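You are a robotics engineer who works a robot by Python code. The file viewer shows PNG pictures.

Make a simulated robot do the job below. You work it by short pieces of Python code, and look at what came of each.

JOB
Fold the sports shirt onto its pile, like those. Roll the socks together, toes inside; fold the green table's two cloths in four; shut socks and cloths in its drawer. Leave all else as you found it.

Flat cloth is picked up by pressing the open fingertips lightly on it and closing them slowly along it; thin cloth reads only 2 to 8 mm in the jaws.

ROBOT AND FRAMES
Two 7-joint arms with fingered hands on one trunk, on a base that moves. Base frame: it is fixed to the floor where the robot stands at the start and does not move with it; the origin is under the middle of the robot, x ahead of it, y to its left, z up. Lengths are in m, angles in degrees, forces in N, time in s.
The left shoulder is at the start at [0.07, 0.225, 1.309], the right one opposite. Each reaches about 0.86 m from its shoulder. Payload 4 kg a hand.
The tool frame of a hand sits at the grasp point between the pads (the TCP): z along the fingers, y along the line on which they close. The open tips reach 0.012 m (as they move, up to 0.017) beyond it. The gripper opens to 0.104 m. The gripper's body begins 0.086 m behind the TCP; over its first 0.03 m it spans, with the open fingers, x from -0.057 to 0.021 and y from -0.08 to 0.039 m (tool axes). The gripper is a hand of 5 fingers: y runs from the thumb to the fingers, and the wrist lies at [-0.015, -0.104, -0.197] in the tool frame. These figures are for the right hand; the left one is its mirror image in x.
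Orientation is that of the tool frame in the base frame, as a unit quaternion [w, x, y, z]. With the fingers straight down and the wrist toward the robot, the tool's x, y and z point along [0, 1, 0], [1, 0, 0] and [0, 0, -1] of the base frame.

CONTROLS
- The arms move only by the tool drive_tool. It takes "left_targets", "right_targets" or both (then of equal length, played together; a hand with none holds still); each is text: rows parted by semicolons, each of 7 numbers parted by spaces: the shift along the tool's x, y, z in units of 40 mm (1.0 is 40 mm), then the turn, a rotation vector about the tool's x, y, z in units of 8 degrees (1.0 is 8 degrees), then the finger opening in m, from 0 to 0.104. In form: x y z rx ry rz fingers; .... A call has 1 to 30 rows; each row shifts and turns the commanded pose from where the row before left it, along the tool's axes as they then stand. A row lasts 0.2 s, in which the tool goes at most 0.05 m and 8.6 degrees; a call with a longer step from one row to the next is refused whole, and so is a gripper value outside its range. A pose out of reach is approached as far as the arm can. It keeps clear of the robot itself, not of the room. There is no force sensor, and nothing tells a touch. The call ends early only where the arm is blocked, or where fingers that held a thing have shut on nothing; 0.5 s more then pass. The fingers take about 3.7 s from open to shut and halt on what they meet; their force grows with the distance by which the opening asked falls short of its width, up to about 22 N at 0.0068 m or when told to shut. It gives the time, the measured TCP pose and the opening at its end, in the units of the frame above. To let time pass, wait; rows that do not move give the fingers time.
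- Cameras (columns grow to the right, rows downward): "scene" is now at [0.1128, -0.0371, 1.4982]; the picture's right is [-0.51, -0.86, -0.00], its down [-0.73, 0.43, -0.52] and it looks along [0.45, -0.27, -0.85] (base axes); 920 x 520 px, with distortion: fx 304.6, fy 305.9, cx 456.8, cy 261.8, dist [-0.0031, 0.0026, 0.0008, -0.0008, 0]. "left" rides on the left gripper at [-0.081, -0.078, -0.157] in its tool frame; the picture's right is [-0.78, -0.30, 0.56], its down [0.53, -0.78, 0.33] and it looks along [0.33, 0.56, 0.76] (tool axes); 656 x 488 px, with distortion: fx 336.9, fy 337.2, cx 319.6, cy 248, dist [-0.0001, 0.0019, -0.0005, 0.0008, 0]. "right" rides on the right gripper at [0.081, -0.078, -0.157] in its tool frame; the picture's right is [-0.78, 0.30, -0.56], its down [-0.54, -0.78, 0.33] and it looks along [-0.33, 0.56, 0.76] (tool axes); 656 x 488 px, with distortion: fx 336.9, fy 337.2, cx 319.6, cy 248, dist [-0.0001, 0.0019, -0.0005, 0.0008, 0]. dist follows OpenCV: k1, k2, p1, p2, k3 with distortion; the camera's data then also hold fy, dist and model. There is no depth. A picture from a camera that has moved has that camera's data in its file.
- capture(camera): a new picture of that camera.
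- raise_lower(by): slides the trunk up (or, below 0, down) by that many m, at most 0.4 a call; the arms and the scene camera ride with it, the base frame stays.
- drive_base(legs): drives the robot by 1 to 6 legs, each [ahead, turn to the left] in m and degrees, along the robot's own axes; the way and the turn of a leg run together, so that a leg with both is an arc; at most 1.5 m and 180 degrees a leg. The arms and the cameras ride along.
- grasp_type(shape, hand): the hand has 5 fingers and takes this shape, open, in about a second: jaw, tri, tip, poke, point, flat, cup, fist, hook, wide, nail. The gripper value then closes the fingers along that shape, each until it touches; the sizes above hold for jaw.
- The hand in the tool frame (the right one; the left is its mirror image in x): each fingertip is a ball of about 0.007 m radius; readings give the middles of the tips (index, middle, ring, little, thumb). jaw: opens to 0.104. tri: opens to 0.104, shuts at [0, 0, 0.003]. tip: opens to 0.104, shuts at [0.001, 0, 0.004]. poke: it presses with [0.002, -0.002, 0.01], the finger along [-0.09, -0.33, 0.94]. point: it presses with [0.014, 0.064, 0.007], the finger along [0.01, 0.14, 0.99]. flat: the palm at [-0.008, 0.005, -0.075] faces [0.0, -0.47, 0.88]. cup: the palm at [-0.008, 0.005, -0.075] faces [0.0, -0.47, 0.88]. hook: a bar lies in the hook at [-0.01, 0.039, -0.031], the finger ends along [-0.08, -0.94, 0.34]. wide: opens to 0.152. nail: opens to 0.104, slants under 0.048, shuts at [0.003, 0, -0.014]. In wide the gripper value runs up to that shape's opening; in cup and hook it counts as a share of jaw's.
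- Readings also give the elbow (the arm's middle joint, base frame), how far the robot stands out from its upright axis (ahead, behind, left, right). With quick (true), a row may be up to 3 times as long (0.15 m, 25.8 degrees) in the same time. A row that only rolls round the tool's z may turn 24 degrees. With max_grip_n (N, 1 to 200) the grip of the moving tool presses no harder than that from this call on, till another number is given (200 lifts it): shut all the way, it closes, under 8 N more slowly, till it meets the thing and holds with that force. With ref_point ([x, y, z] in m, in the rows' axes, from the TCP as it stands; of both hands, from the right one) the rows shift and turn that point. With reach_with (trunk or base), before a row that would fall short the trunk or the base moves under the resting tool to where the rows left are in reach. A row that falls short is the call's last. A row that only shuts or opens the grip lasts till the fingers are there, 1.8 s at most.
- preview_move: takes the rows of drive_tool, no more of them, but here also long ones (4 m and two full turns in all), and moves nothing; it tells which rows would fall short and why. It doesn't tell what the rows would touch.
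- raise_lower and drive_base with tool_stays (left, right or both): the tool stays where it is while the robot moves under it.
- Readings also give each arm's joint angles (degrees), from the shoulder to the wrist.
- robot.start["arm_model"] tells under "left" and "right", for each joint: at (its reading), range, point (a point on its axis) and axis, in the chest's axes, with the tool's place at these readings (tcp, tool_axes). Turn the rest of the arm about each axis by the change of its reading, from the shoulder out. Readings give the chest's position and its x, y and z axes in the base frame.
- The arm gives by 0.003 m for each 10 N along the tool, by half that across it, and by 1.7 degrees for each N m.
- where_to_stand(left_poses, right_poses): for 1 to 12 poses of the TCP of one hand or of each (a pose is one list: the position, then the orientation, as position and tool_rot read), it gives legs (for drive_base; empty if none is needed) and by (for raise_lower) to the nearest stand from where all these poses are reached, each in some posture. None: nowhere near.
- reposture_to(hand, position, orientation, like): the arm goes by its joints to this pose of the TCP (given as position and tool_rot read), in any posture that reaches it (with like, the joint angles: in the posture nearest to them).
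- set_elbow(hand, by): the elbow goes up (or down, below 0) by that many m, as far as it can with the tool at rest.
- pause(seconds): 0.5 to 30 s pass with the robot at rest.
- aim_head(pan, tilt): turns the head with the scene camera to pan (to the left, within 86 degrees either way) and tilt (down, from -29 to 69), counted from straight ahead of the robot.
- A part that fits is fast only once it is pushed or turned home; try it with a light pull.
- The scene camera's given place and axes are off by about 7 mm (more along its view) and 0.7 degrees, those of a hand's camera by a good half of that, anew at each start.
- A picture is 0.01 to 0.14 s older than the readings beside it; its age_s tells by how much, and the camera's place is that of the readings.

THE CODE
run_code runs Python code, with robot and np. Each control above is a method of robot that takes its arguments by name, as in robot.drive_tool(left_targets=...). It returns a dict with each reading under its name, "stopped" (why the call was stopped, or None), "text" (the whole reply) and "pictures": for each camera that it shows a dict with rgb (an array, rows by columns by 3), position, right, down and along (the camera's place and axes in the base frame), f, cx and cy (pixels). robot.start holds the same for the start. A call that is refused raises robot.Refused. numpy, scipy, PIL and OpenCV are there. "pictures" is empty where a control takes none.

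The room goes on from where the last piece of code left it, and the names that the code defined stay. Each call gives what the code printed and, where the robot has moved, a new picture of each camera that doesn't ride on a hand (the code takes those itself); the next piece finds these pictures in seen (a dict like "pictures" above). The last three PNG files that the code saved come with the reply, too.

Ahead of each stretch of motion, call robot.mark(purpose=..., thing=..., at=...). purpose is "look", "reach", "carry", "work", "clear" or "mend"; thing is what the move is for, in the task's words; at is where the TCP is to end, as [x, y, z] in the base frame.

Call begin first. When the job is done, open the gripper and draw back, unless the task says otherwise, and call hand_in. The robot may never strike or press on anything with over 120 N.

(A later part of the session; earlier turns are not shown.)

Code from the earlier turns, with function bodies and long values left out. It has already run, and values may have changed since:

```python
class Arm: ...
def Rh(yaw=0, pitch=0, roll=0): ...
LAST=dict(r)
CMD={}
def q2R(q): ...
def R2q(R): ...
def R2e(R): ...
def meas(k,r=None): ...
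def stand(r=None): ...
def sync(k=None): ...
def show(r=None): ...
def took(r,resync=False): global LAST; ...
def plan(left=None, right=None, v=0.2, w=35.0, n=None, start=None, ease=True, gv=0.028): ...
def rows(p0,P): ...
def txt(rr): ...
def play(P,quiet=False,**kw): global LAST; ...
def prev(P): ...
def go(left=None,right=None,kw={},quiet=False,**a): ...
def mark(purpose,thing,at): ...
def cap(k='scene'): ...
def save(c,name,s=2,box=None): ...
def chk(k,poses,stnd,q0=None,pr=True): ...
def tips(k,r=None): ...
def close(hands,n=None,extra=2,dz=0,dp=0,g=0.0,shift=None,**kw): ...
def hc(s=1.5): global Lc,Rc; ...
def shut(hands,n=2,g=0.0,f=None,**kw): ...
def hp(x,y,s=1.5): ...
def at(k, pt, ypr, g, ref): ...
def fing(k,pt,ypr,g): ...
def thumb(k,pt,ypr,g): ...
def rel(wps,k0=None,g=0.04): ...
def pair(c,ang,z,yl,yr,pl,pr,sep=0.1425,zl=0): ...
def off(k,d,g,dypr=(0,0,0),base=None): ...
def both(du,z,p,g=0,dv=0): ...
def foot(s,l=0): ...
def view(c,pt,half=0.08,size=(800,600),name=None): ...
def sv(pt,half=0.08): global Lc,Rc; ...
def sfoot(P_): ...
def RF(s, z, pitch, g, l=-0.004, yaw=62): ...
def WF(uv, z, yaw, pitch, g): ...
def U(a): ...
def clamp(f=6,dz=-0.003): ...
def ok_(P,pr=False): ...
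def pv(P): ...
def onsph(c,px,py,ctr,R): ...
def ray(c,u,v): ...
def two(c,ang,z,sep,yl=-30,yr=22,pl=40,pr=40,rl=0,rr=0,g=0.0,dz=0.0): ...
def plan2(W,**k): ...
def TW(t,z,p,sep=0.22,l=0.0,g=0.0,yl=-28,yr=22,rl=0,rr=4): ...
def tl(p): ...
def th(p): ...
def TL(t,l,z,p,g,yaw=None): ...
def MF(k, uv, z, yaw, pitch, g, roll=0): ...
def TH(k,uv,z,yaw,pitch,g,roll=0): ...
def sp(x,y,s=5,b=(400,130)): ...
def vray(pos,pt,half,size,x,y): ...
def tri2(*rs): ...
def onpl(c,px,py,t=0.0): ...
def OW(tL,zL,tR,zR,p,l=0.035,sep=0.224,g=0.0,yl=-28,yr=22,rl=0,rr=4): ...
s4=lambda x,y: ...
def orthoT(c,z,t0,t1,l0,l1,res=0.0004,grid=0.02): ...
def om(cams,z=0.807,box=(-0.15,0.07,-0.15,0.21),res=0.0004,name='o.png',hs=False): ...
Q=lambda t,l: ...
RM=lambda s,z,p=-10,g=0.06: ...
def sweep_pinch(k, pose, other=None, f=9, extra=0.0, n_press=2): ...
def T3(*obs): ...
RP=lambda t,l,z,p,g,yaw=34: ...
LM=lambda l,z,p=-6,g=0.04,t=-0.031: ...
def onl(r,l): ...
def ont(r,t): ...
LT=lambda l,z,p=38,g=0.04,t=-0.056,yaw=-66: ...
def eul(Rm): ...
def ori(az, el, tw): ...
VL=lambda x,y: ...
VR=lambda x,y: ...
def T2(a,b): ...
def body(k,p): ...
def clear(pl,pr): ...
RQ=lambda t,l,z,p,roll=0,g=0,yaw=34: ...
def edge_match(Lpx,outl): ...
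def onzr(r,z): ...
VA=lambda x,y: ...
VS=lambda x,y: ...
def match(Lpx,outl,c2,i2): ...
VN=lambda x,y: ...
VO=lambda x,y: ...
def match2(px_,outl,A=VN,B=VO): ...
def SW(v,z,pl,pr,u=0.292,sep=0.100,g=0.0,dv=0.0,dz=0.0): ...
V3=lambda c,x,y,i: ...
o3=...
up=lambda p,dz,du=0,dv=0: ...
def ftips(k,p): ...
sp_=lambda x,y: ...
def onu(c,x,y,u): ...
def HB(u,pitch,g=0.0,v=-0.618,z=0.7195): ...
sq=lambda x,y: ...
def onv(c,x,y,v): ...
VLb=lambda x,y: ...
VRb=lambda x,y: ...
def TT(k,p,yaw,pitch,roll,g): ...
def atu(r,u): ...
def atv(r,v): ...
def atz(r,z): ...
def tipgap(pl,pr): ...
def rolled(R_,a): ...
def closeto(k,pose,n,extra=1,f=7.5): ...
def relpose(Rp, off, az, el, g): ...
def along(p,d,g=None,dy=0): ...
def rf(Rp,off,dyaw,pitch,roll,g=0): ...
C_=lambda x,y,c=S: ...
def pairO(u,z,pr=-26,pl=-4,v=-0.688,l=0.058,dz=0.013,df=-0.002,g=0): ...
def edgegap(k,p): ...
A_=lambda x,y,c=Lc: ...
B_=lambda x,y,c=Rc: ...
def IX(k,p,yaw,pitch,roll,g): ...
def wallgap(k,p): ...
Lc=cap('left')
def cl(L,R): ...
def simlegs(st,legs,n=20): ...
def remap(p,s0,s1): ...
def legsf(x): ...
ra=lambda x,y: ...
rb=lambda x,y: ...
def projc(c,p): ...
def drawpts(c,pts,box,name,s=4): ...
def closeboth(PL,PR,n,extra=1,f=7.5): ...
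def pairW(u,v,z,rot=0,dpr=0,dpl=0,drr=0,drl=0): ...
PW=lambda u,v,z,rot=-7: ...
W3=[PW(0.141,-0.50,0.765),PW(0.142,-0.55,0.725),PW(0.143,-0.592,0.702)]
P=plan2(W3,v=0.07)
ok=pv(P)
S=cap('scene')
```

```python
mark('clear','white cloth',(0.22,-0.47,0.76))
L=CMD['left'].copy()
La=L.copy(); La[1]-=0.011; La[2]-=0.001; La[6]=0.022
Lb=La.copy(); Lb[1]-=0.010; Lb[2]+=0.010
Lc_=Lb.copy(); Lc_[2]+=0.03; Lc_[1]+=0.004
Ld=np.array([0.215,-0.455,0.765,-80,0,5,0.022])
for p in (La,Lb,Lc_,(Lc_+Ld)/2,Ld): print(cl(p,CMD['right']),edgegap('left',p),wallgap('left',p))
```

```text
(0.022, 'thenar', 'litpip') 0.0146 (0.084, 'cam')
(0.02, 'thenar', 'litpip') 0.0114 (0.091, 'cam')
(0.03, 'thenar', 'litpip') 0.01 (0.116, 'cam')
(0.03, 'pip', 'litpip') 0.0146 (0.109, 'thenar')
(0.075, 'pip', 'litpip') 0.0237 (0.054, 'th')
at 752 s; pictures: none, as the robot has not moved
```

```python
for p in (Lb,Lc_): p[0]-=0.002
P=plan(left=[La,Lb,Lc_,Ld],v=0.08); print(pv(P)); play(P)
hc(); S=cap('scene'); o3(0.69,(0.06,0.30,-0.66,-0.40),cams=(S,Lc))
```

```text
True
t 757.0 stopped None stand [ -0.1721  -0.2102   1.1872 -24.3135] out [0.52, 0.27, 0.38, 0.55]
  left [  0.2155  -0.4546   0.7647 -80.174    0.1036   5.1444   0.0235] err [ 0.0005  0.0004 -0.0003] q [49.8, 20.4, -83.7, 99.9, 30.9, -56.1, 27.2] elb [ 0.246 -0.046  0.985]
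  right [  0.1434  -0.5909   0.7018  82.7886   7.2112 -23.0139   0.    ] err [ 0.0004  0.0011 -0.0002] q [78.9, 50.2, -136.5, 88.0, 5.2, 27.9, 16.5] elb [-0.106 -0.755  1.13 ]
at 757 s; pictures: scene, h.png, o.png
```

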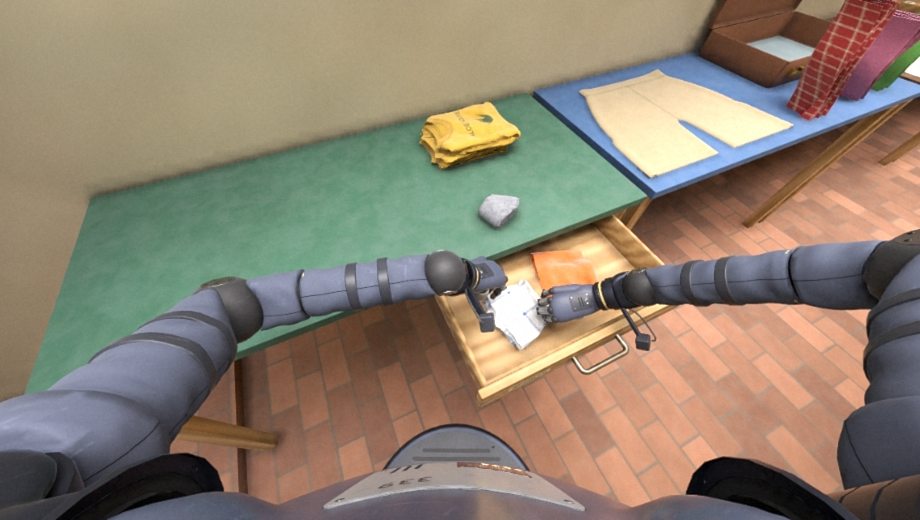

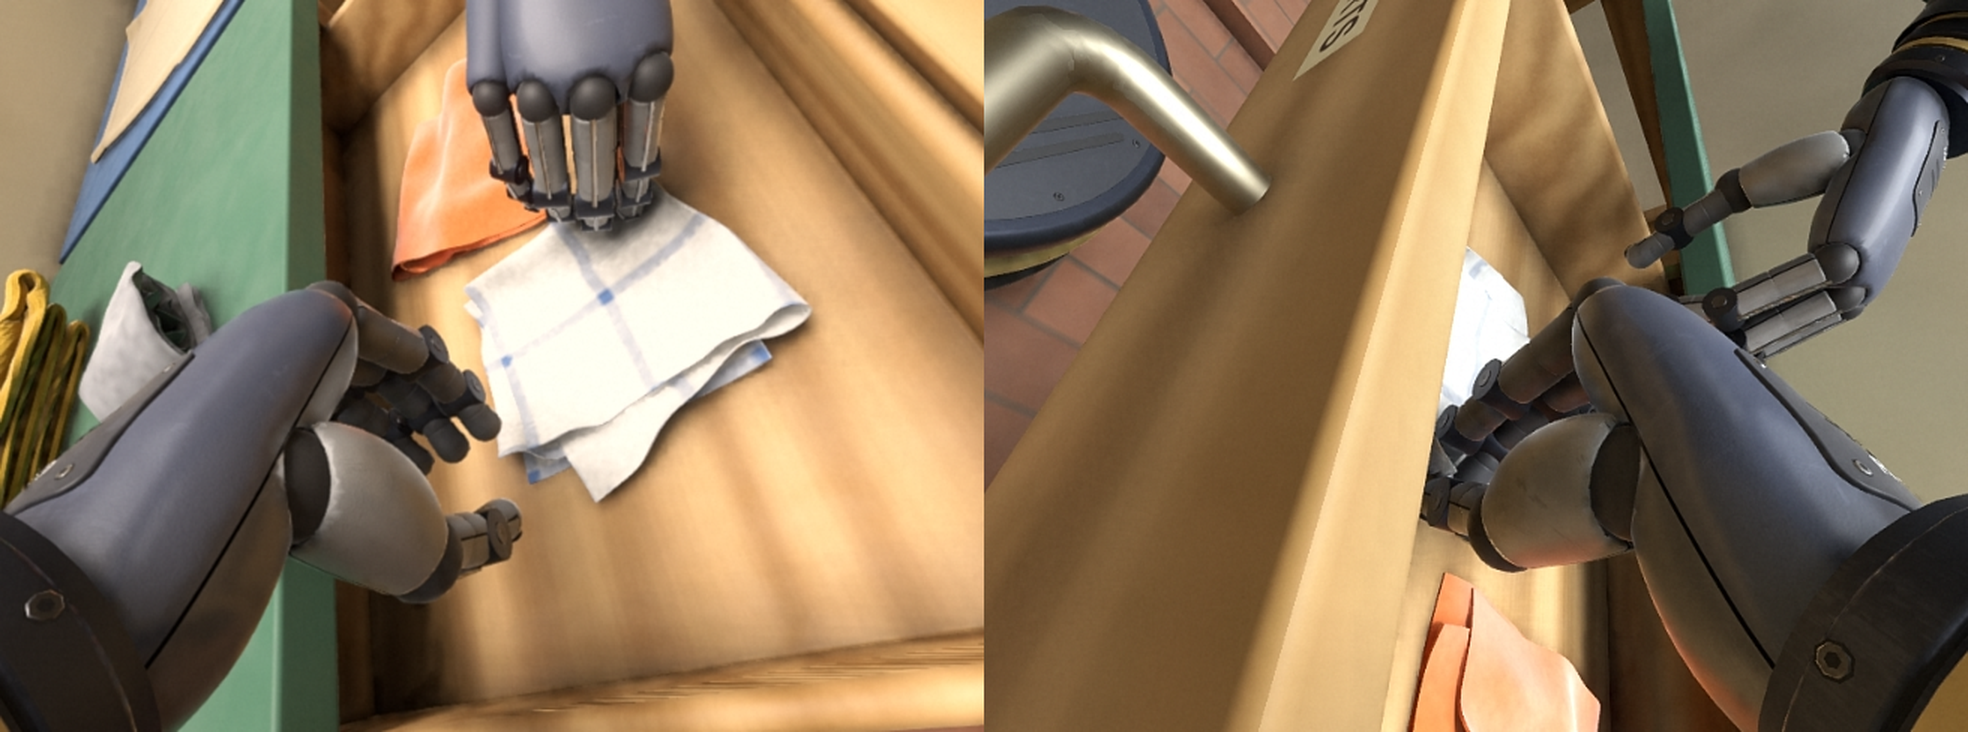

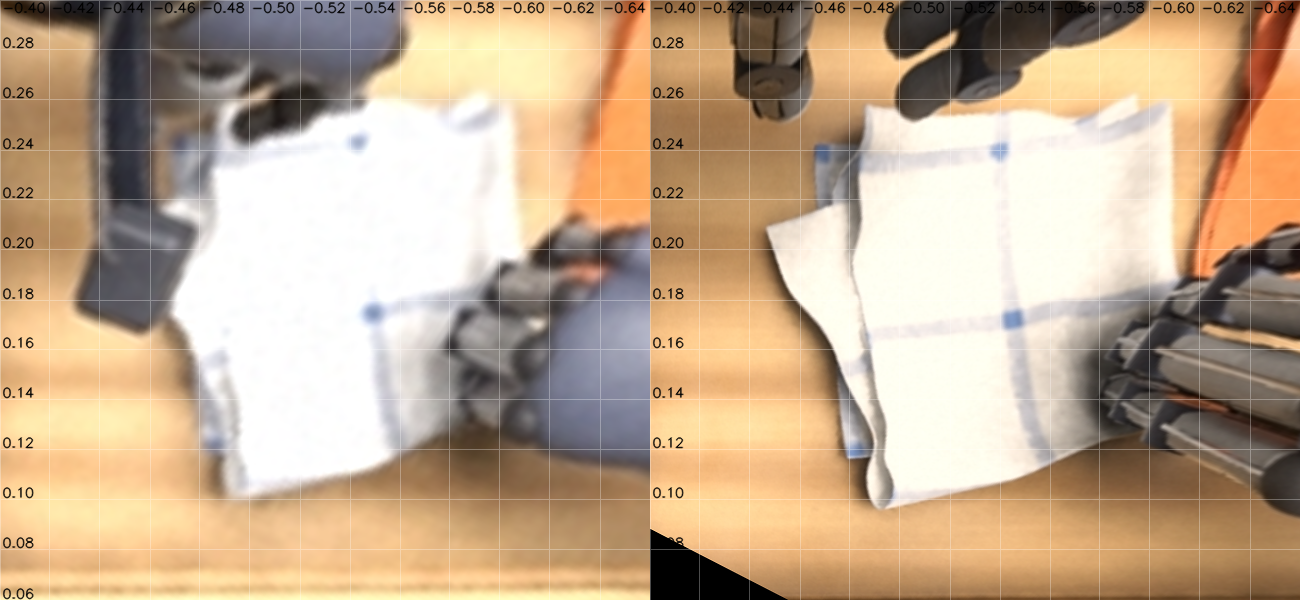

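```python
from scipy.optimize import least_squares
def twotip(k,pi,pt,roll,x0):
    def f(x):
        t=ftips(k,np.array([x[0],x[1],x[2],x[3],x[4],roll,x[5]])); return np.r_[t[0]-pi,t[4]-pt]*100
    s=least_squares(f,[x0[0],x0[1],x0[2],x0[3],x0[4],x0[6]],x_scale=[.01,.01,.01,5,5,.01]); x=s.x
    return np.array([x[0],x[1],x[2],x[3],x[4],roll,x[5]])
pi_=np.array([0.247,-0.505,0.6938])
A=twotip('left',pi_,np.array([0.198,-0.457,0.6925]),10,[0.22,-0.48,0.7,-45,0,10,0.05])
M=twotip('left',pi_,np.array([0.213,-0.459,0.6925]),10,A)
B=twotip('left',pi_,np.array([0.228,-0.461,0.6925]),10,M)
for p in (up(A,0.02),A,M,B): print(np.array(p),cl(p,CMD['right']),edgegap('left',p),wallgap('left',p))
print(ftips('left',A))
view(Lc,(0.2,-0.48,0.69),0.07,(900,700),name='a.png')
print(pv(plan(left=[up(A,0.02),A,M,B])))
```

```text
[  0.22  -0.48   0.72 -45.     0.    10.     0.05] (0.061, 'mcp', 'litpip') 0.0024 (0.063, 'thenar')
[  0.22  -0.48   0.7  -45.     0.    10.     0.05] (0.053, 'cam', 'mcp') 0.0074 (0.056, 'cam')
[  0.22  -0.48   0.7  -45.     0.    10.     0.05] (0.053, 'cam', 'mcp') 0.0074 (0.056, 'cam')
[  0.22  -0.48   0.7  -45.     0.    10.     0.05] (0.053, 'cam', 'mcp') 0.0074 (0.056, 'cam')
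[[ 0.2387 -0.5065  0.6944]
 [ 0.2502 -0.4951  0.6978]
 [ 0.2626 -0.4826  0.7047]
 [ 0.2726 -0.4769  0.7181]
 [ 0.197  -0.4563  0.697 ]]
True
at 757 s; pictures: scene, a.png
```

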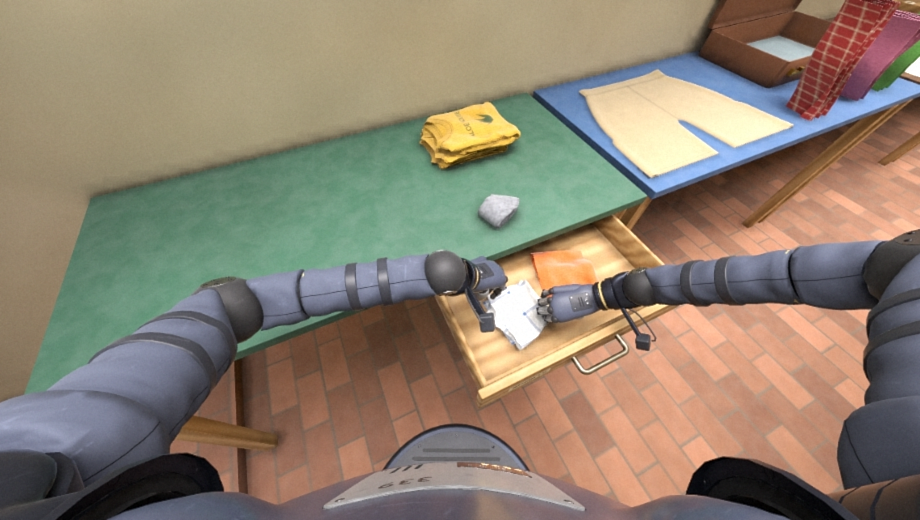

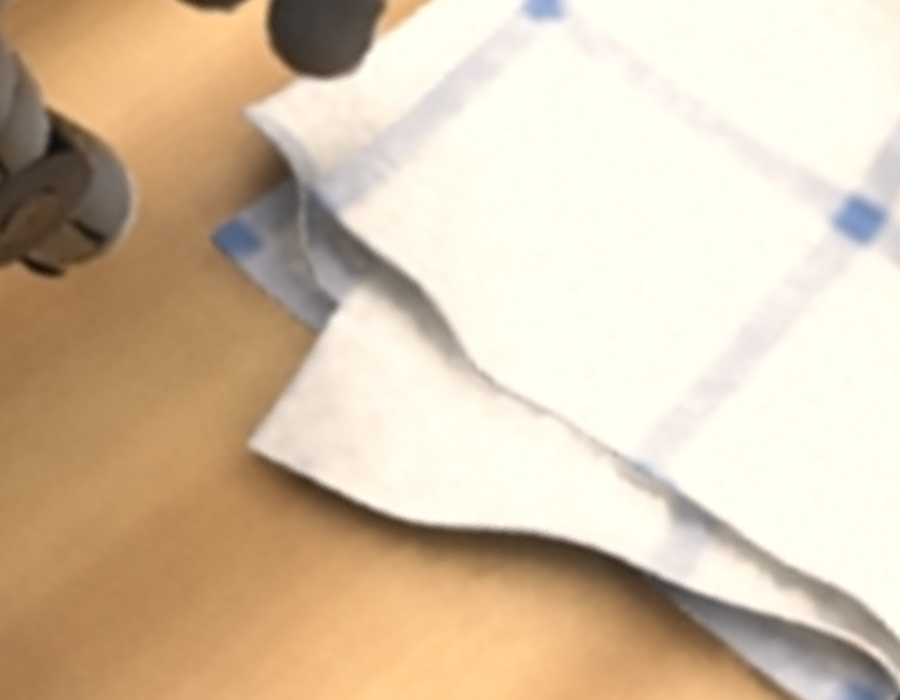

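```python
def twotip(k,pi,pt,roll,x0):
    x=np.array([x0[0],x0[1],x0[2],x0[3],x0[4],x0[6]],float); h=np.array([.005,.005,.005,4,4,.005])
    def f(x):
        t=ftips(k,np.array([x[0],x[1],x[2],x[3],x[4],roll,x[5]])); return np.r_[t[0]-pi,t[4]-pt]
    for it in range(12):
        J=np.array([(f(x+np.eye(6)[i]*h)-f(x-np.eye(6)[i]*h))/2 for i in range(6)]).T
        x=x-np.linalg.lstsq(J,f(x),rcond=None)[0]*h
    return np.array([x[0],x[1],x[2],x[3],x[4],roll,x[5]])
for roll in (15,22):
    A=twotip('left',pi_,np.array([0.198,-0.457,0.6925]),roll,[0.22,-0.48,0.7,-45,0,10,0.05])
    M=twotip('left',pi_,np.array([0.213,-0.459,0.6925]),roll,A)
    B=twotip('left',pi_,np.array([0.228,-0.461,0.6925]),roll,M)
    for p in (up(A,0.02),A,M,B,up(B,0.02)): print(np.array(p),cl(p,CMD['right']),edgegap('left',p),wallgap('left',p))
    print(ftips('left',A))
```

```text
[  0.224   -0.4795   0.7177 -39.6145   3.792   15.       0.0533] (0.045, 'cam', 'mcp') 0.0037 (0.055, 'cam')
[  0.224   -0.4795   0.6977 -39.6145   3.792   15.       0.0533] (0.032, 'cam', 'mcp') 0.0061 (0.037, 'cam')
[  0.2317  -0.4807   0.6977 -47.7057   4.4577  15.       0.0419] (0.047, 'cam', 'mcp') 0.003 (0.038, 'cam')
[  0.2394  -0.482    0.6977 -59.7397   5.4698  15.       0.0324] (0.057, 'mcp', 'litpip') 0.0005 (0.041, 'cam')
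[  0.2394  -0.482    0.7177 -59.7397   5.4698  15.       0.0324] (0.062, 'mcp', 'litpip') -0.003 (0.053, 'thenar')
[[ 0.247  -0.505   0.6938]
 [ 0.2568 -0.4926  0.6987]
 [ 0.2672 -0.4792  0.7071]
 [ 0.2751 -0.4728  0.7216]
 [ 0.198  -0.457   0.6925]]
[  0.2236  -0.4799   0.7179 -39.9028   4.2905  22.       0.0533] (0.031, 'cam', 'mcp') 0.0096 (0.036, 'cam')
[  0.2236  -0.4799   0.6979 -39.9028   4.2905  22.       0.0533] (0.02, 'cam', 'mcp') 0.0101 (0.018, 'cam')
[  0.2312  -0.481    0.6979 -48.1742   5.2427  22.       0.0419] (0.037, 'cam', 'mcp') 0.0075 (0.018, 'cam')
[  0.2388  -0.4822   0.6979 -60.2648   6.2859  22.       0.0324] (0.047, 'mcp', 'litpip') 0.0054 (0.019, 'cam')
[  0.2388  -0.4822   0.7179 -60.2648   6.2859  22.       0.0324] (0.052, 'mcp', 'litpip') 0.0049 (0.036, 'cam')
[[ 0.247  -0.505   0.6938]
 [ 0.2563 -0.4931  0.7005]
 [ 0.2659 -0.4805  0.7108]
 [ 0.2725 -0.4754  0.7265]
 [ 0.198  -0.457   0.6925]]
at 757 s; pictures: none, as the robot has not moved
```

```python
pi_=np.array([0.2445,-0.502,0.6942]); roll=21
A=twotip('left',pi_,np.array([0.197,-0.457,0.6924]),roll,A)
M=twotip('left',pi_,np.array([0.2115,-0.459,0.6924]),roll,A)
B=twotip('left',pi_,np.array([0.226,-0.461,0.6924]),roll,M)
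for p in (up(A,0.03),A,M,B): print(np.array(p),cl(p,CMD['right']),edgegap('left',p),wallgap('left',p))
mark('mend','white cloth',A[:3])
P=plan(left=[up(A,0.03,-0.004),up(A,0.008),A],v=0.07); ok=pv(P); print(ok)
if ok: play(P)
print(tips('left')[[0,4]])
hc(); view(Lc,(0.2,-0.48,0.69),0.07,(900,700),name='a.png')
```

```text
[  0.2219  -0.4783   0.728  -38.7679   4.9225  21.       0.0502] (0.04, 'cam', 'mcp') 0.0118 (0.047, 'cam')
[  0.2219  -0.4783   0.698  -38.7679   4.9225  21.       0.0502] (0.022, 'cam', 'mcp') 0.0123 (0.019, 'cam')
[  0.2292  -0.4794   0.698  -46.8409   5.9192  21.       0.0388] (0.038, 'cam', 'mcp') 0.0096 (0.018, 'cam')
[  0.2366  -0.4806   0.698  -58.9202   7.1104  21.       0.0295] (0.049, 'mcp', 'litpip') 0.0073 (0.019, 'cam')
True
t 760.1 stopped None stand [ -0.1724  -0.2102   1.1875 -24.3135] out [0.53, 0.27, 0.31, 0.55]
  left [  0.2217  -0.4795   0.6996 -38.7909   4.6475  21.0084   0.0489] err [-0.0002 -0.0012  0.0016] q [37.5, -2.5, -85.1, 76.3, -8.8, -84.7, 63.3] elb [ 0.154 -0.148  0.928]
  right [  0.1432  -0.591    0.7019  82.794    7.2015 -23.1264   0.    ] err [ 0.0002  0.001  -0.0001] q [78.8, 50.2, -136.5, 88.0, 5.3, 27.9, 16.4] elb [-0.106 -0.755  1.13 ]
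[[ 0.2447 -0.5028  0.6961]
 [ 0.1973 -0.4577  0.6942]]
at 760 s; pictures: scene, h.png, a.png
```

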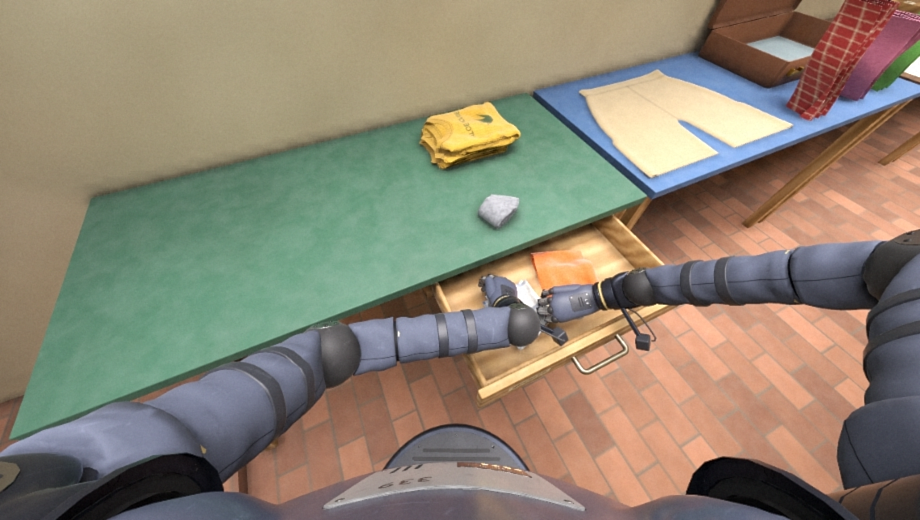

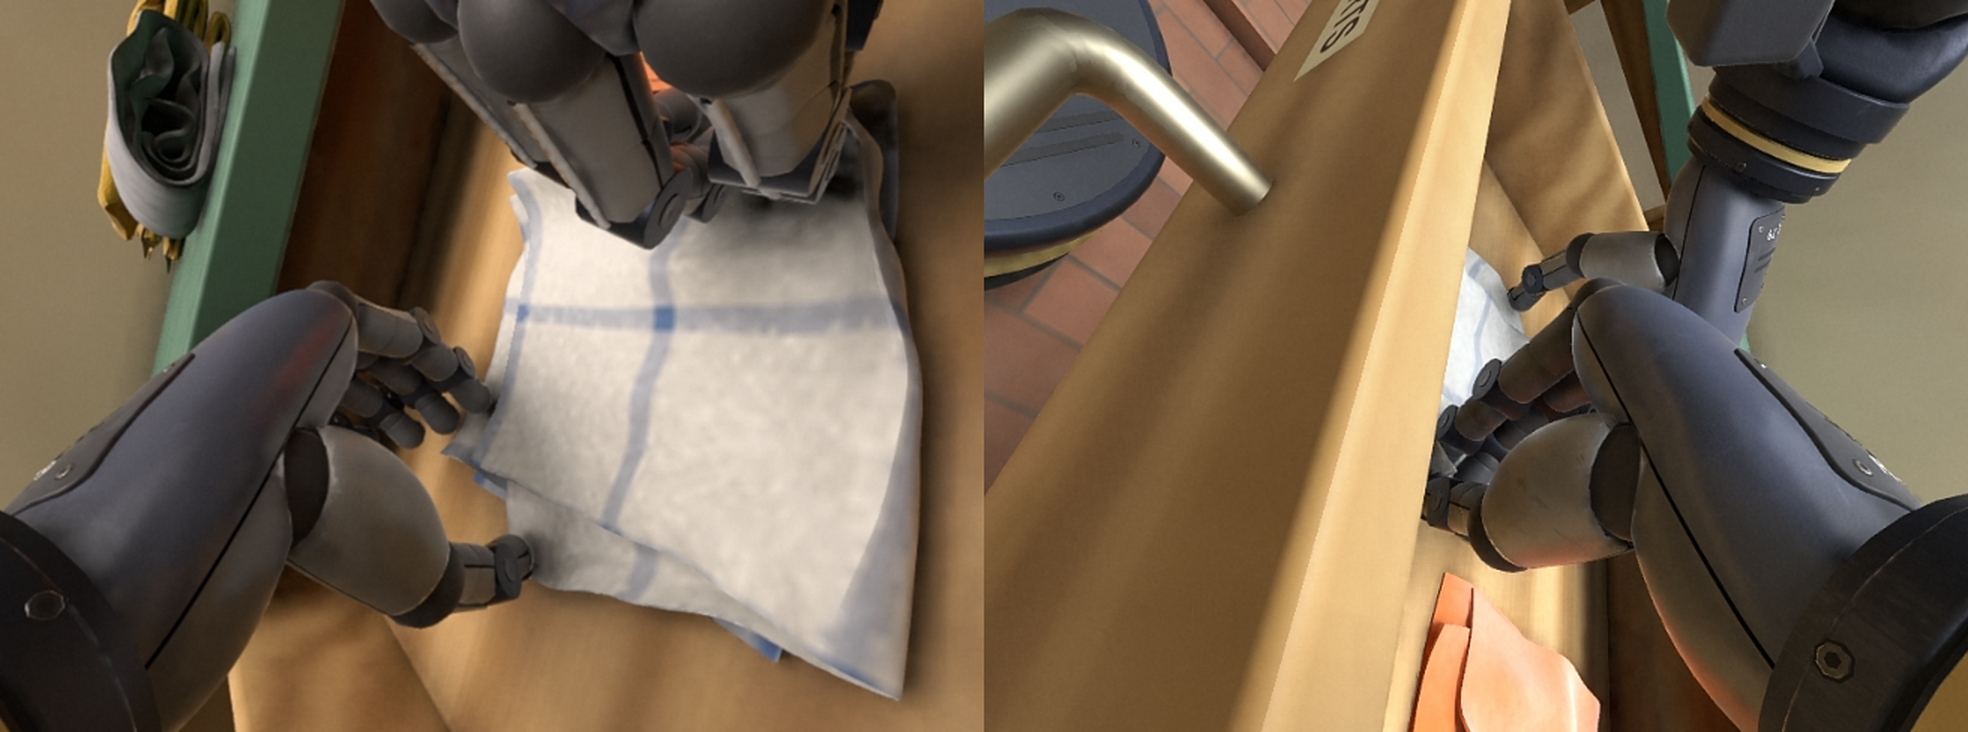

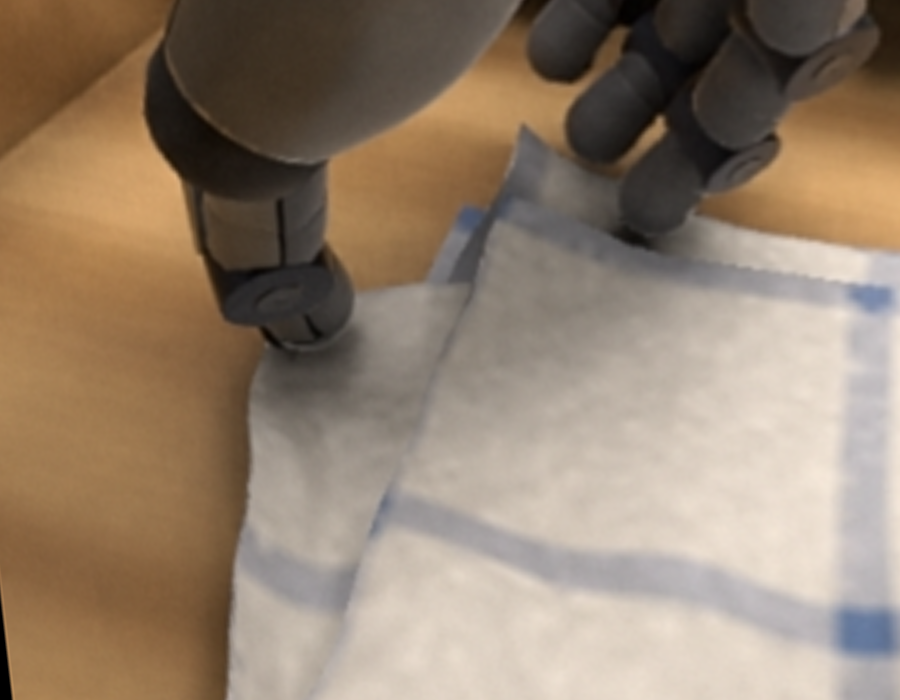

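```python
P=plan(left=[M,B],v=0.025,w=15,gv=0.016); print(P['left'].shape); play(P)
print(tips('left')[[0,4]])
hc(); view(Lc,(0.2,-0.48,0.69),0.09,(900,700),name='a.png')
```

```text
(10, 7)
t 762.6 stopped None stand [ -0.1726  -0.2102   1.187  -24.32  ] out [0.54, 0.27, 0.31, 0.55]
  left [  0.2356  -0.4834   0.7005 -58.912    6.9724  20.6621   0.0307] err [-0.001  -0.0027  0.0025] q [41.7, 6.7, -89.8, 84.0, -6.0, -68.3, 54.6] elb [ 0.192 -0.108  0.941]
  right [  0.143   -0.5909   0.7019  82.794    7.2015 -23.1264   0.    ] err [-0.      0.0011 -0.0001] q [78.9, 50.2, -136.6, 88.1, 5.2, 27.9, 16.5] elb [-0.106 -0.755  1.13 ]
[[ 0.2436 -0.5049  0.6976]
 [ 0.2252 -0.464   0.696 ]]
at 763 s; pictures: scene, h.png, a.png
```

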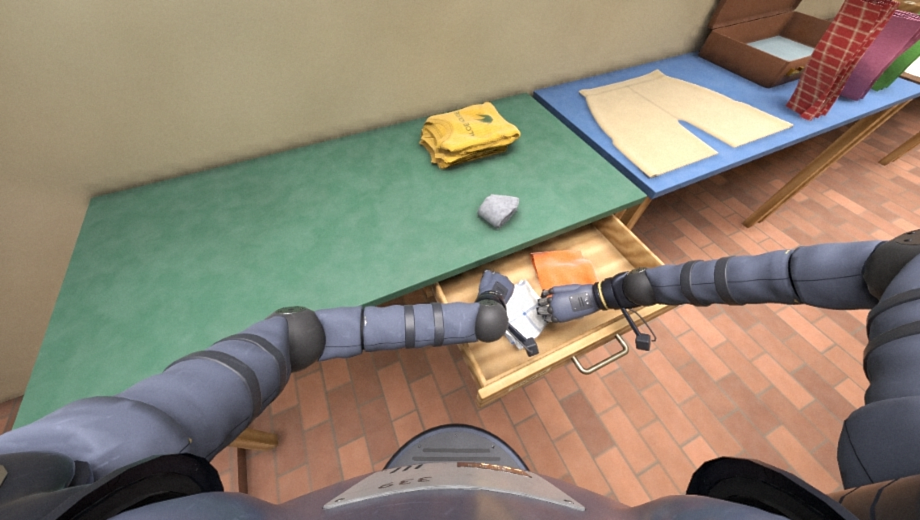

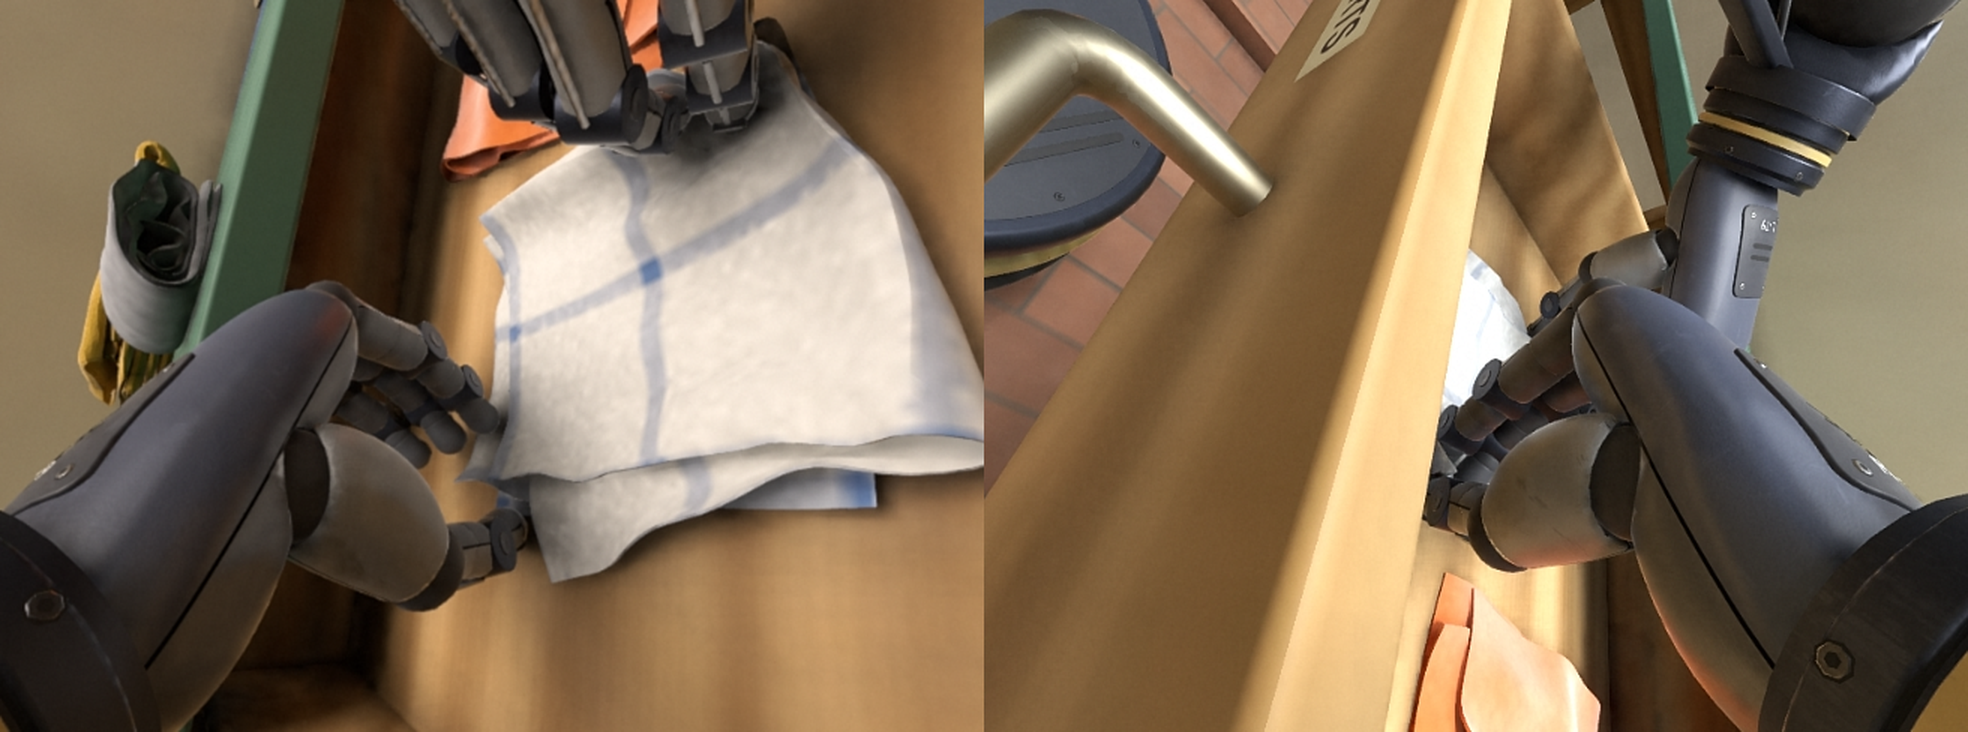

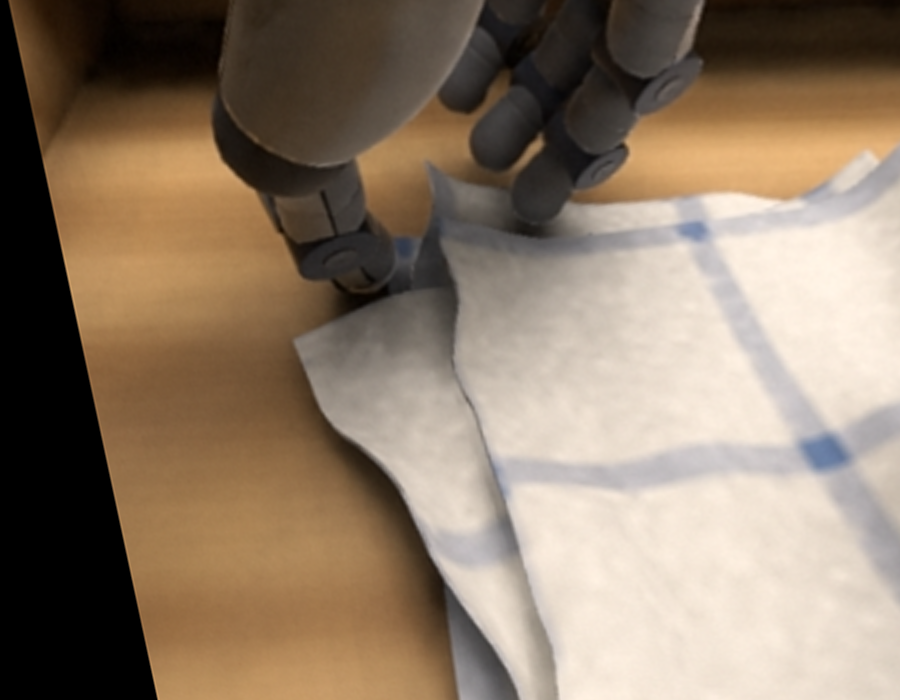

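```python
pi2=np.array([0.2445,-0.502,0.699])
A2=twotip('left',pi2,np.array([0.195,-0.458,0.6915]),19,A); print(A2,cl(A2,CMD['right']),edgegap('left',A2),wallgap('left',A2))
Bu=np.array(up(B,0.016,-0.004))
P=plan(left=[Bu,up(A2,0.014)],v=0.06); play(P)
print(tips('left')[[0,4]])
hc(); S=cap('scene'); o3(0.69,(0.06,0.30,-0.66,-0.40),cams=(S,Lc))
```

```text
[  0.2206  -0.4784   0.6999 -36.8417   9.6107  19.       0.0513] (0.026, 'cam', 'mcp') 0.0157 (0.016, 'cam')
t 764.6 stopped None stand [ -0.1721  -0.2104   1.1873 -24.3135] out [0.53, 0.27, 0.31, 0.55]
  left [  0.2216  -0.4791   0.7139 -36.7507   9.5687  18.9747   0.0487] err [ 0.001  -0.0008  0.    ] q [36.7, -0.9, -85.5, 80.5, -13.4, -86.3, 67.6] elb [ 0.154 -0.139  0.924]
  right [  0.1433  -0.591    0.7019  82.7886   7.2112 -23.0139   0.    ] err [ 0.0003  0.001  -0.0001] q [78.9, 50.2, -136.5, 88.0, 5.2, 27.9, 16.5] elb [-0.106 -0.755  1.13 ]
[[ 0.2457 -0.5026  0.7133]
 [ 0.197  -0.459   0.7054]]
at 765 s; pictures: scene, h.png, o.png
```

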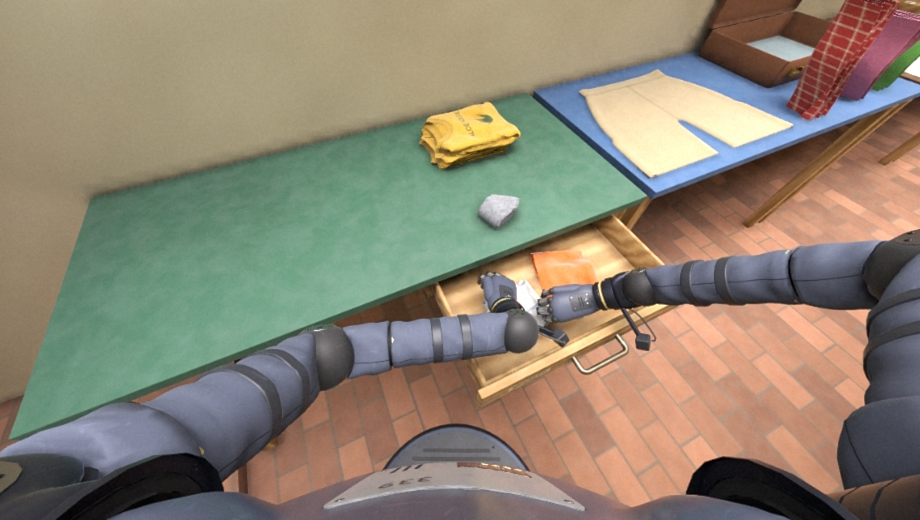

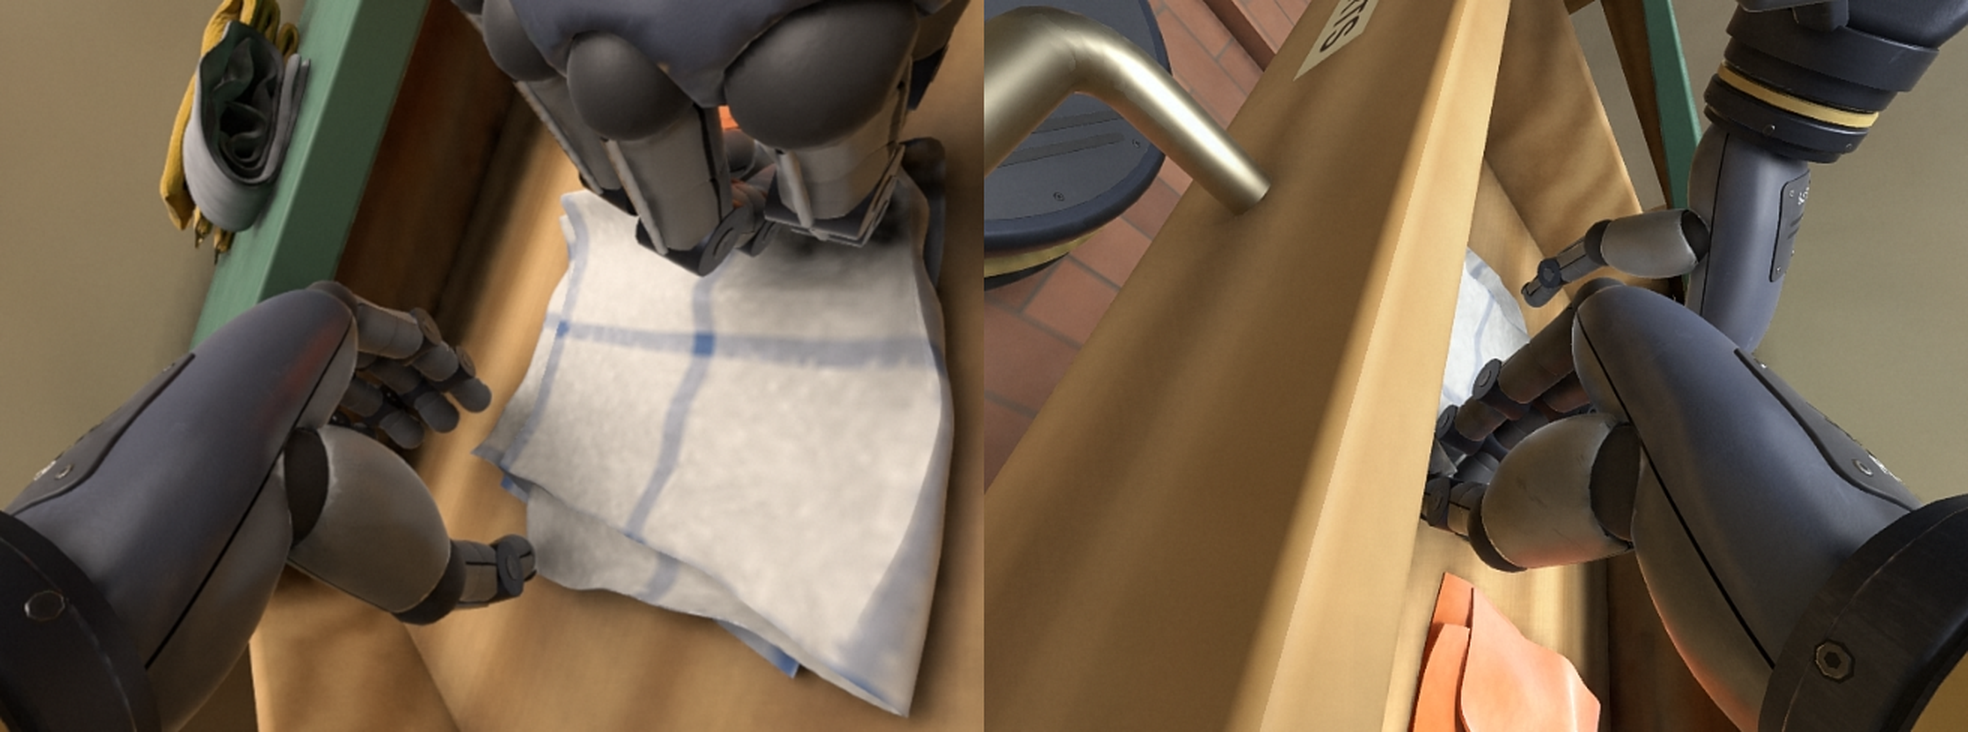

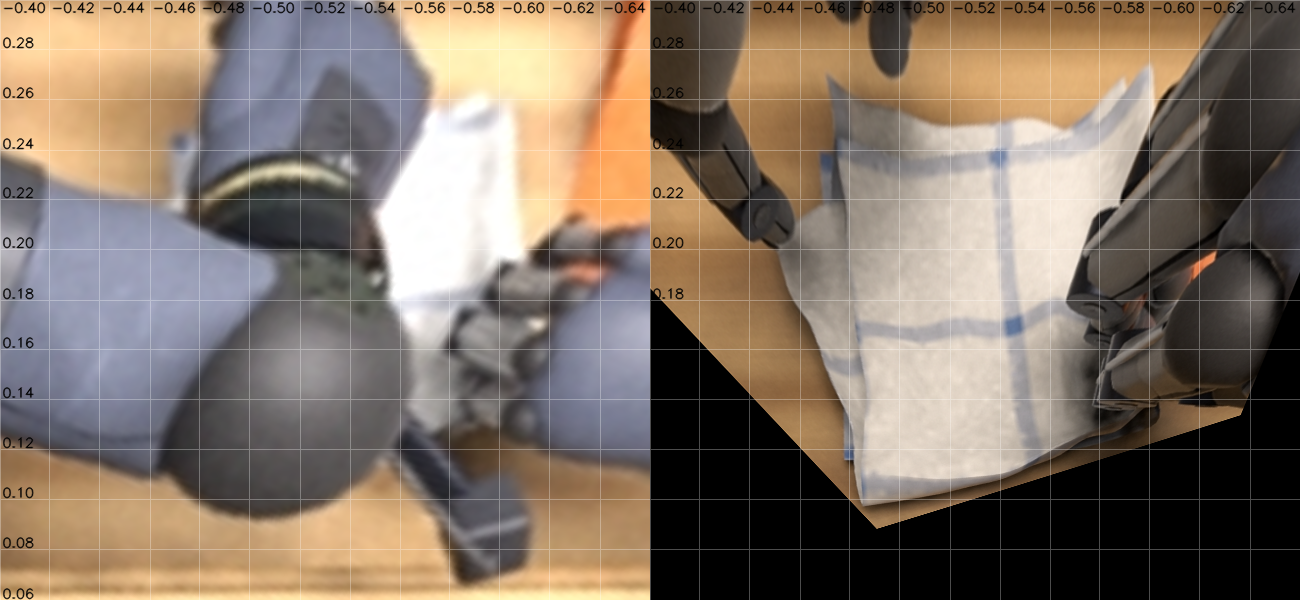

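```python
play(plan(left=[A2],v=0.03))
print(tips('left')[[0,4]],LAST['left_fingertips'])
hc(); view(Lc,(0.2,-0.47,0.69),0.05,(900,700),name='a.png')
```

```text
t 766.0 stopped None stand [ -0.1727  -0.21     1.1874 -24.3135] out [0.53, 0.27, 0.31, 0.55]
  left [  0.2205  -0.4797   0.7025 -36.785    9.3942  18.9325   0.0503] err [-0.0001 -0.0013  0.0026] q [36.0, -1.4, -85.7, 78.3, -13.9, -84.6, 68.2] elb [ 0.15  -0.139  0.922]
  right [  0.143   -0.5909   0.7019  82.7705   7.0899 -23.1168   0.    ] err [-0.      0.0011 -0.0001] q [78.8, 50.2, -136.5, 88.0, 5.2, 27.9, 16.4] elb [-0.106 -0.755  1.13 ]
[[ 0.2446 -0.5031  0.7018]
 [ 0.1964 -0.4577  0.6947]] [[-0.0061, 0.0328, 0.0044], [0.0106, 0.0332, 0.0045], [0.0274, 0.0333, -0.0004], [0.0433, 0.0356, -0.0117], [0.0022, -0.0333, 0.0033]]
at 766 s; pictures: scene, h.png, a.png
```

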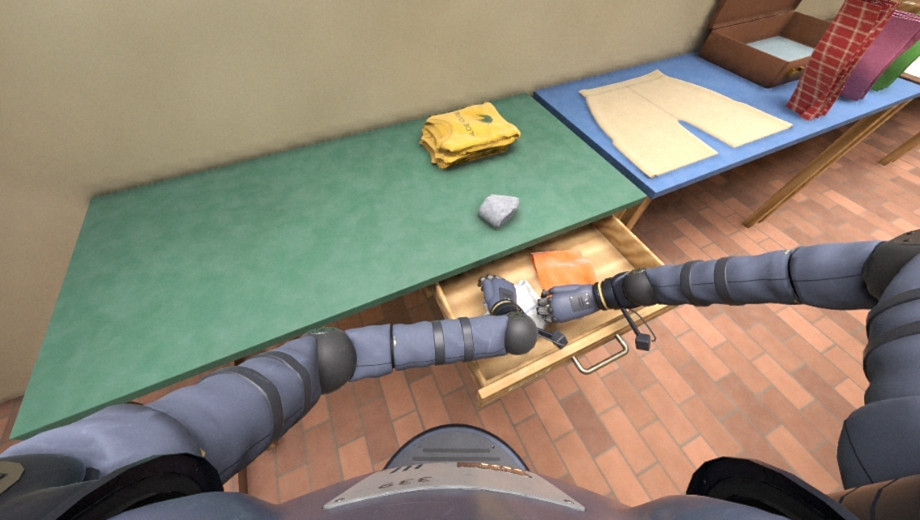

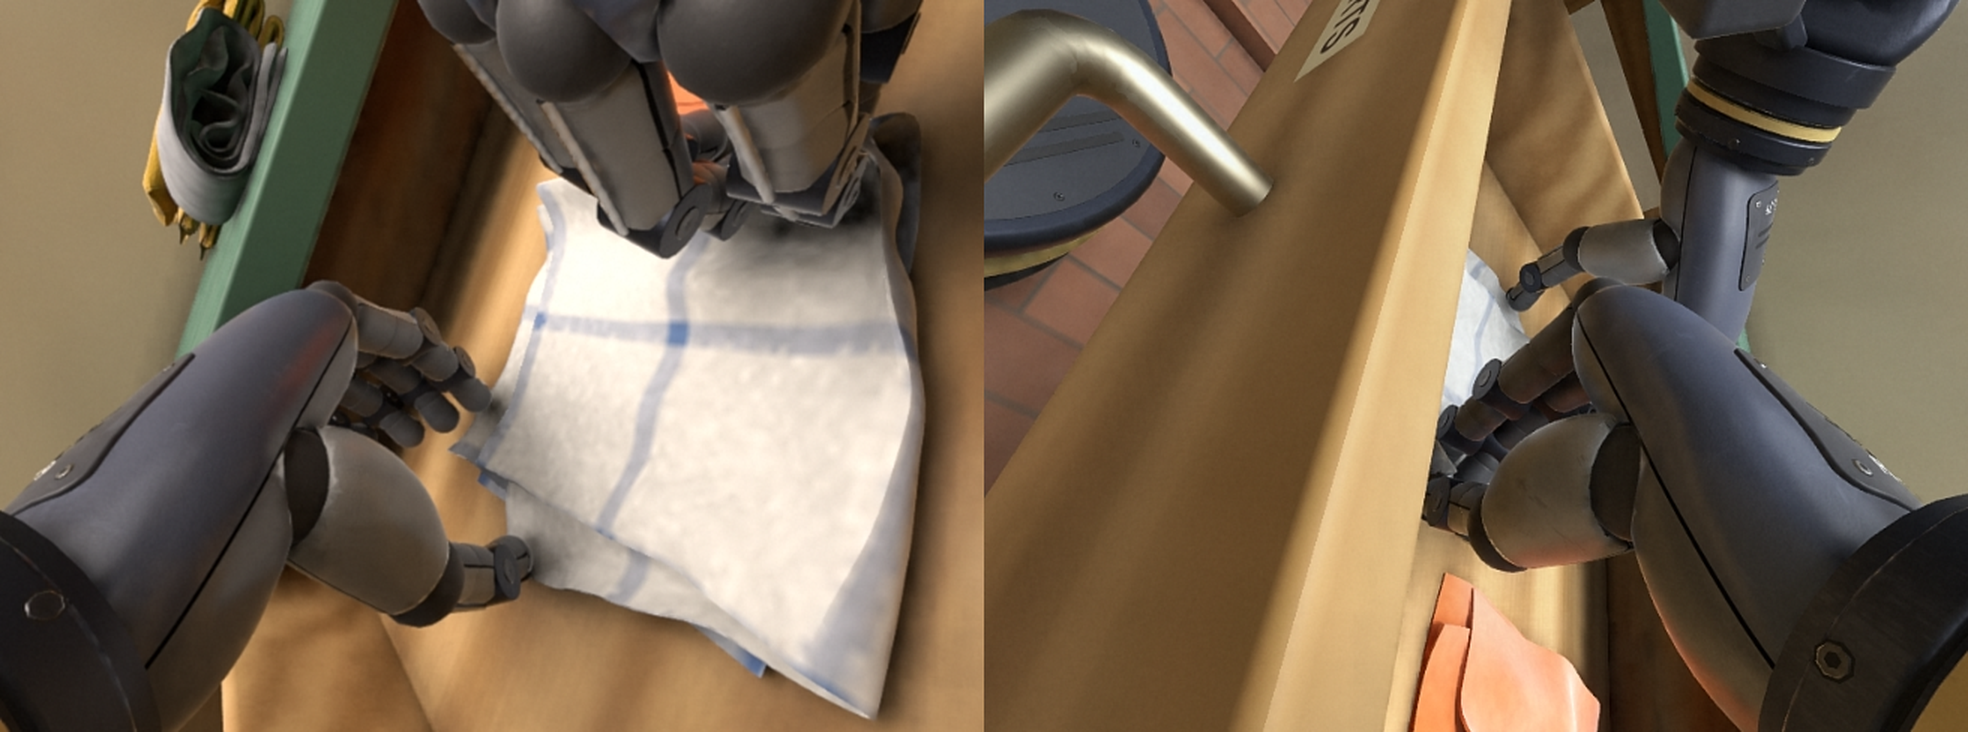

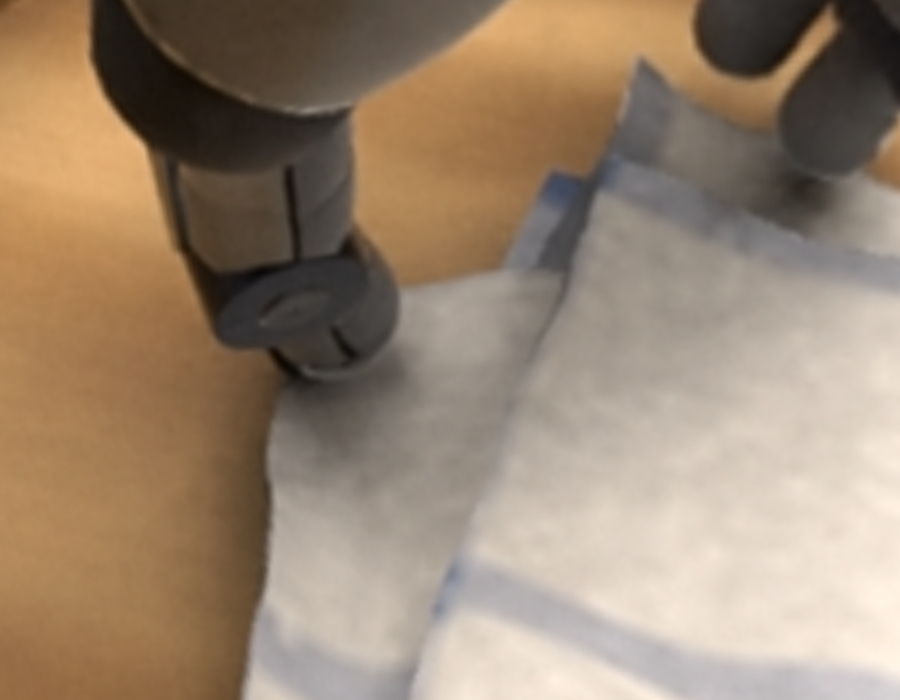

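```python
A3=twotip('left',pi2+[0,0,0.001],np.array([0.207,-0.459,0.6935]),19,A2); print(A3)
A3a=A2.copy(); A3a[2]+=0.002
play(plan(left=[A3a,A3],v=0.012,w=8,gv=0.012))
print(tips('left')[[0,4]])
hc(); view(Lc,(0.2,-0.47,0.69),0.05,(900,700),name='a.png')
```

```text
[  0.2267  -0.479    0.7014 -43.3899  10.1227  19.       0.042 ]
t 767.7 stopped None stand [ -0.1722  -0.2102   1.1869 -24.32  ] out [0.53, 0.27, 0.31, 0.55]
  left [  0.228   -0.48     0.7024 -43.4086  10.0772  19.057    0.0413] err [ 0.0013 -0.001   0.001 ] q [38.0, 2.0, -87.9, 81.2, -12.5, -79.6, 66.1] elb [ 0.167 -0.126  0.927]
  right [  0.1432  -0.591    0.702   82.7886   7.2112 -23.0139   0.    ] err [ 0.0002  0.001  -0.    ] q [79.0, 50.2, -136.6, 88.1, 5.2, 27.9, 16.5] elb [-0.106 -0.755  1.13 ]
[[ 0.2454 -0.5024  0.7013]
 [ 0.2098 -0.4613  0.695 ]]
at 768 s; pictures: scene, h.png, a.png
```

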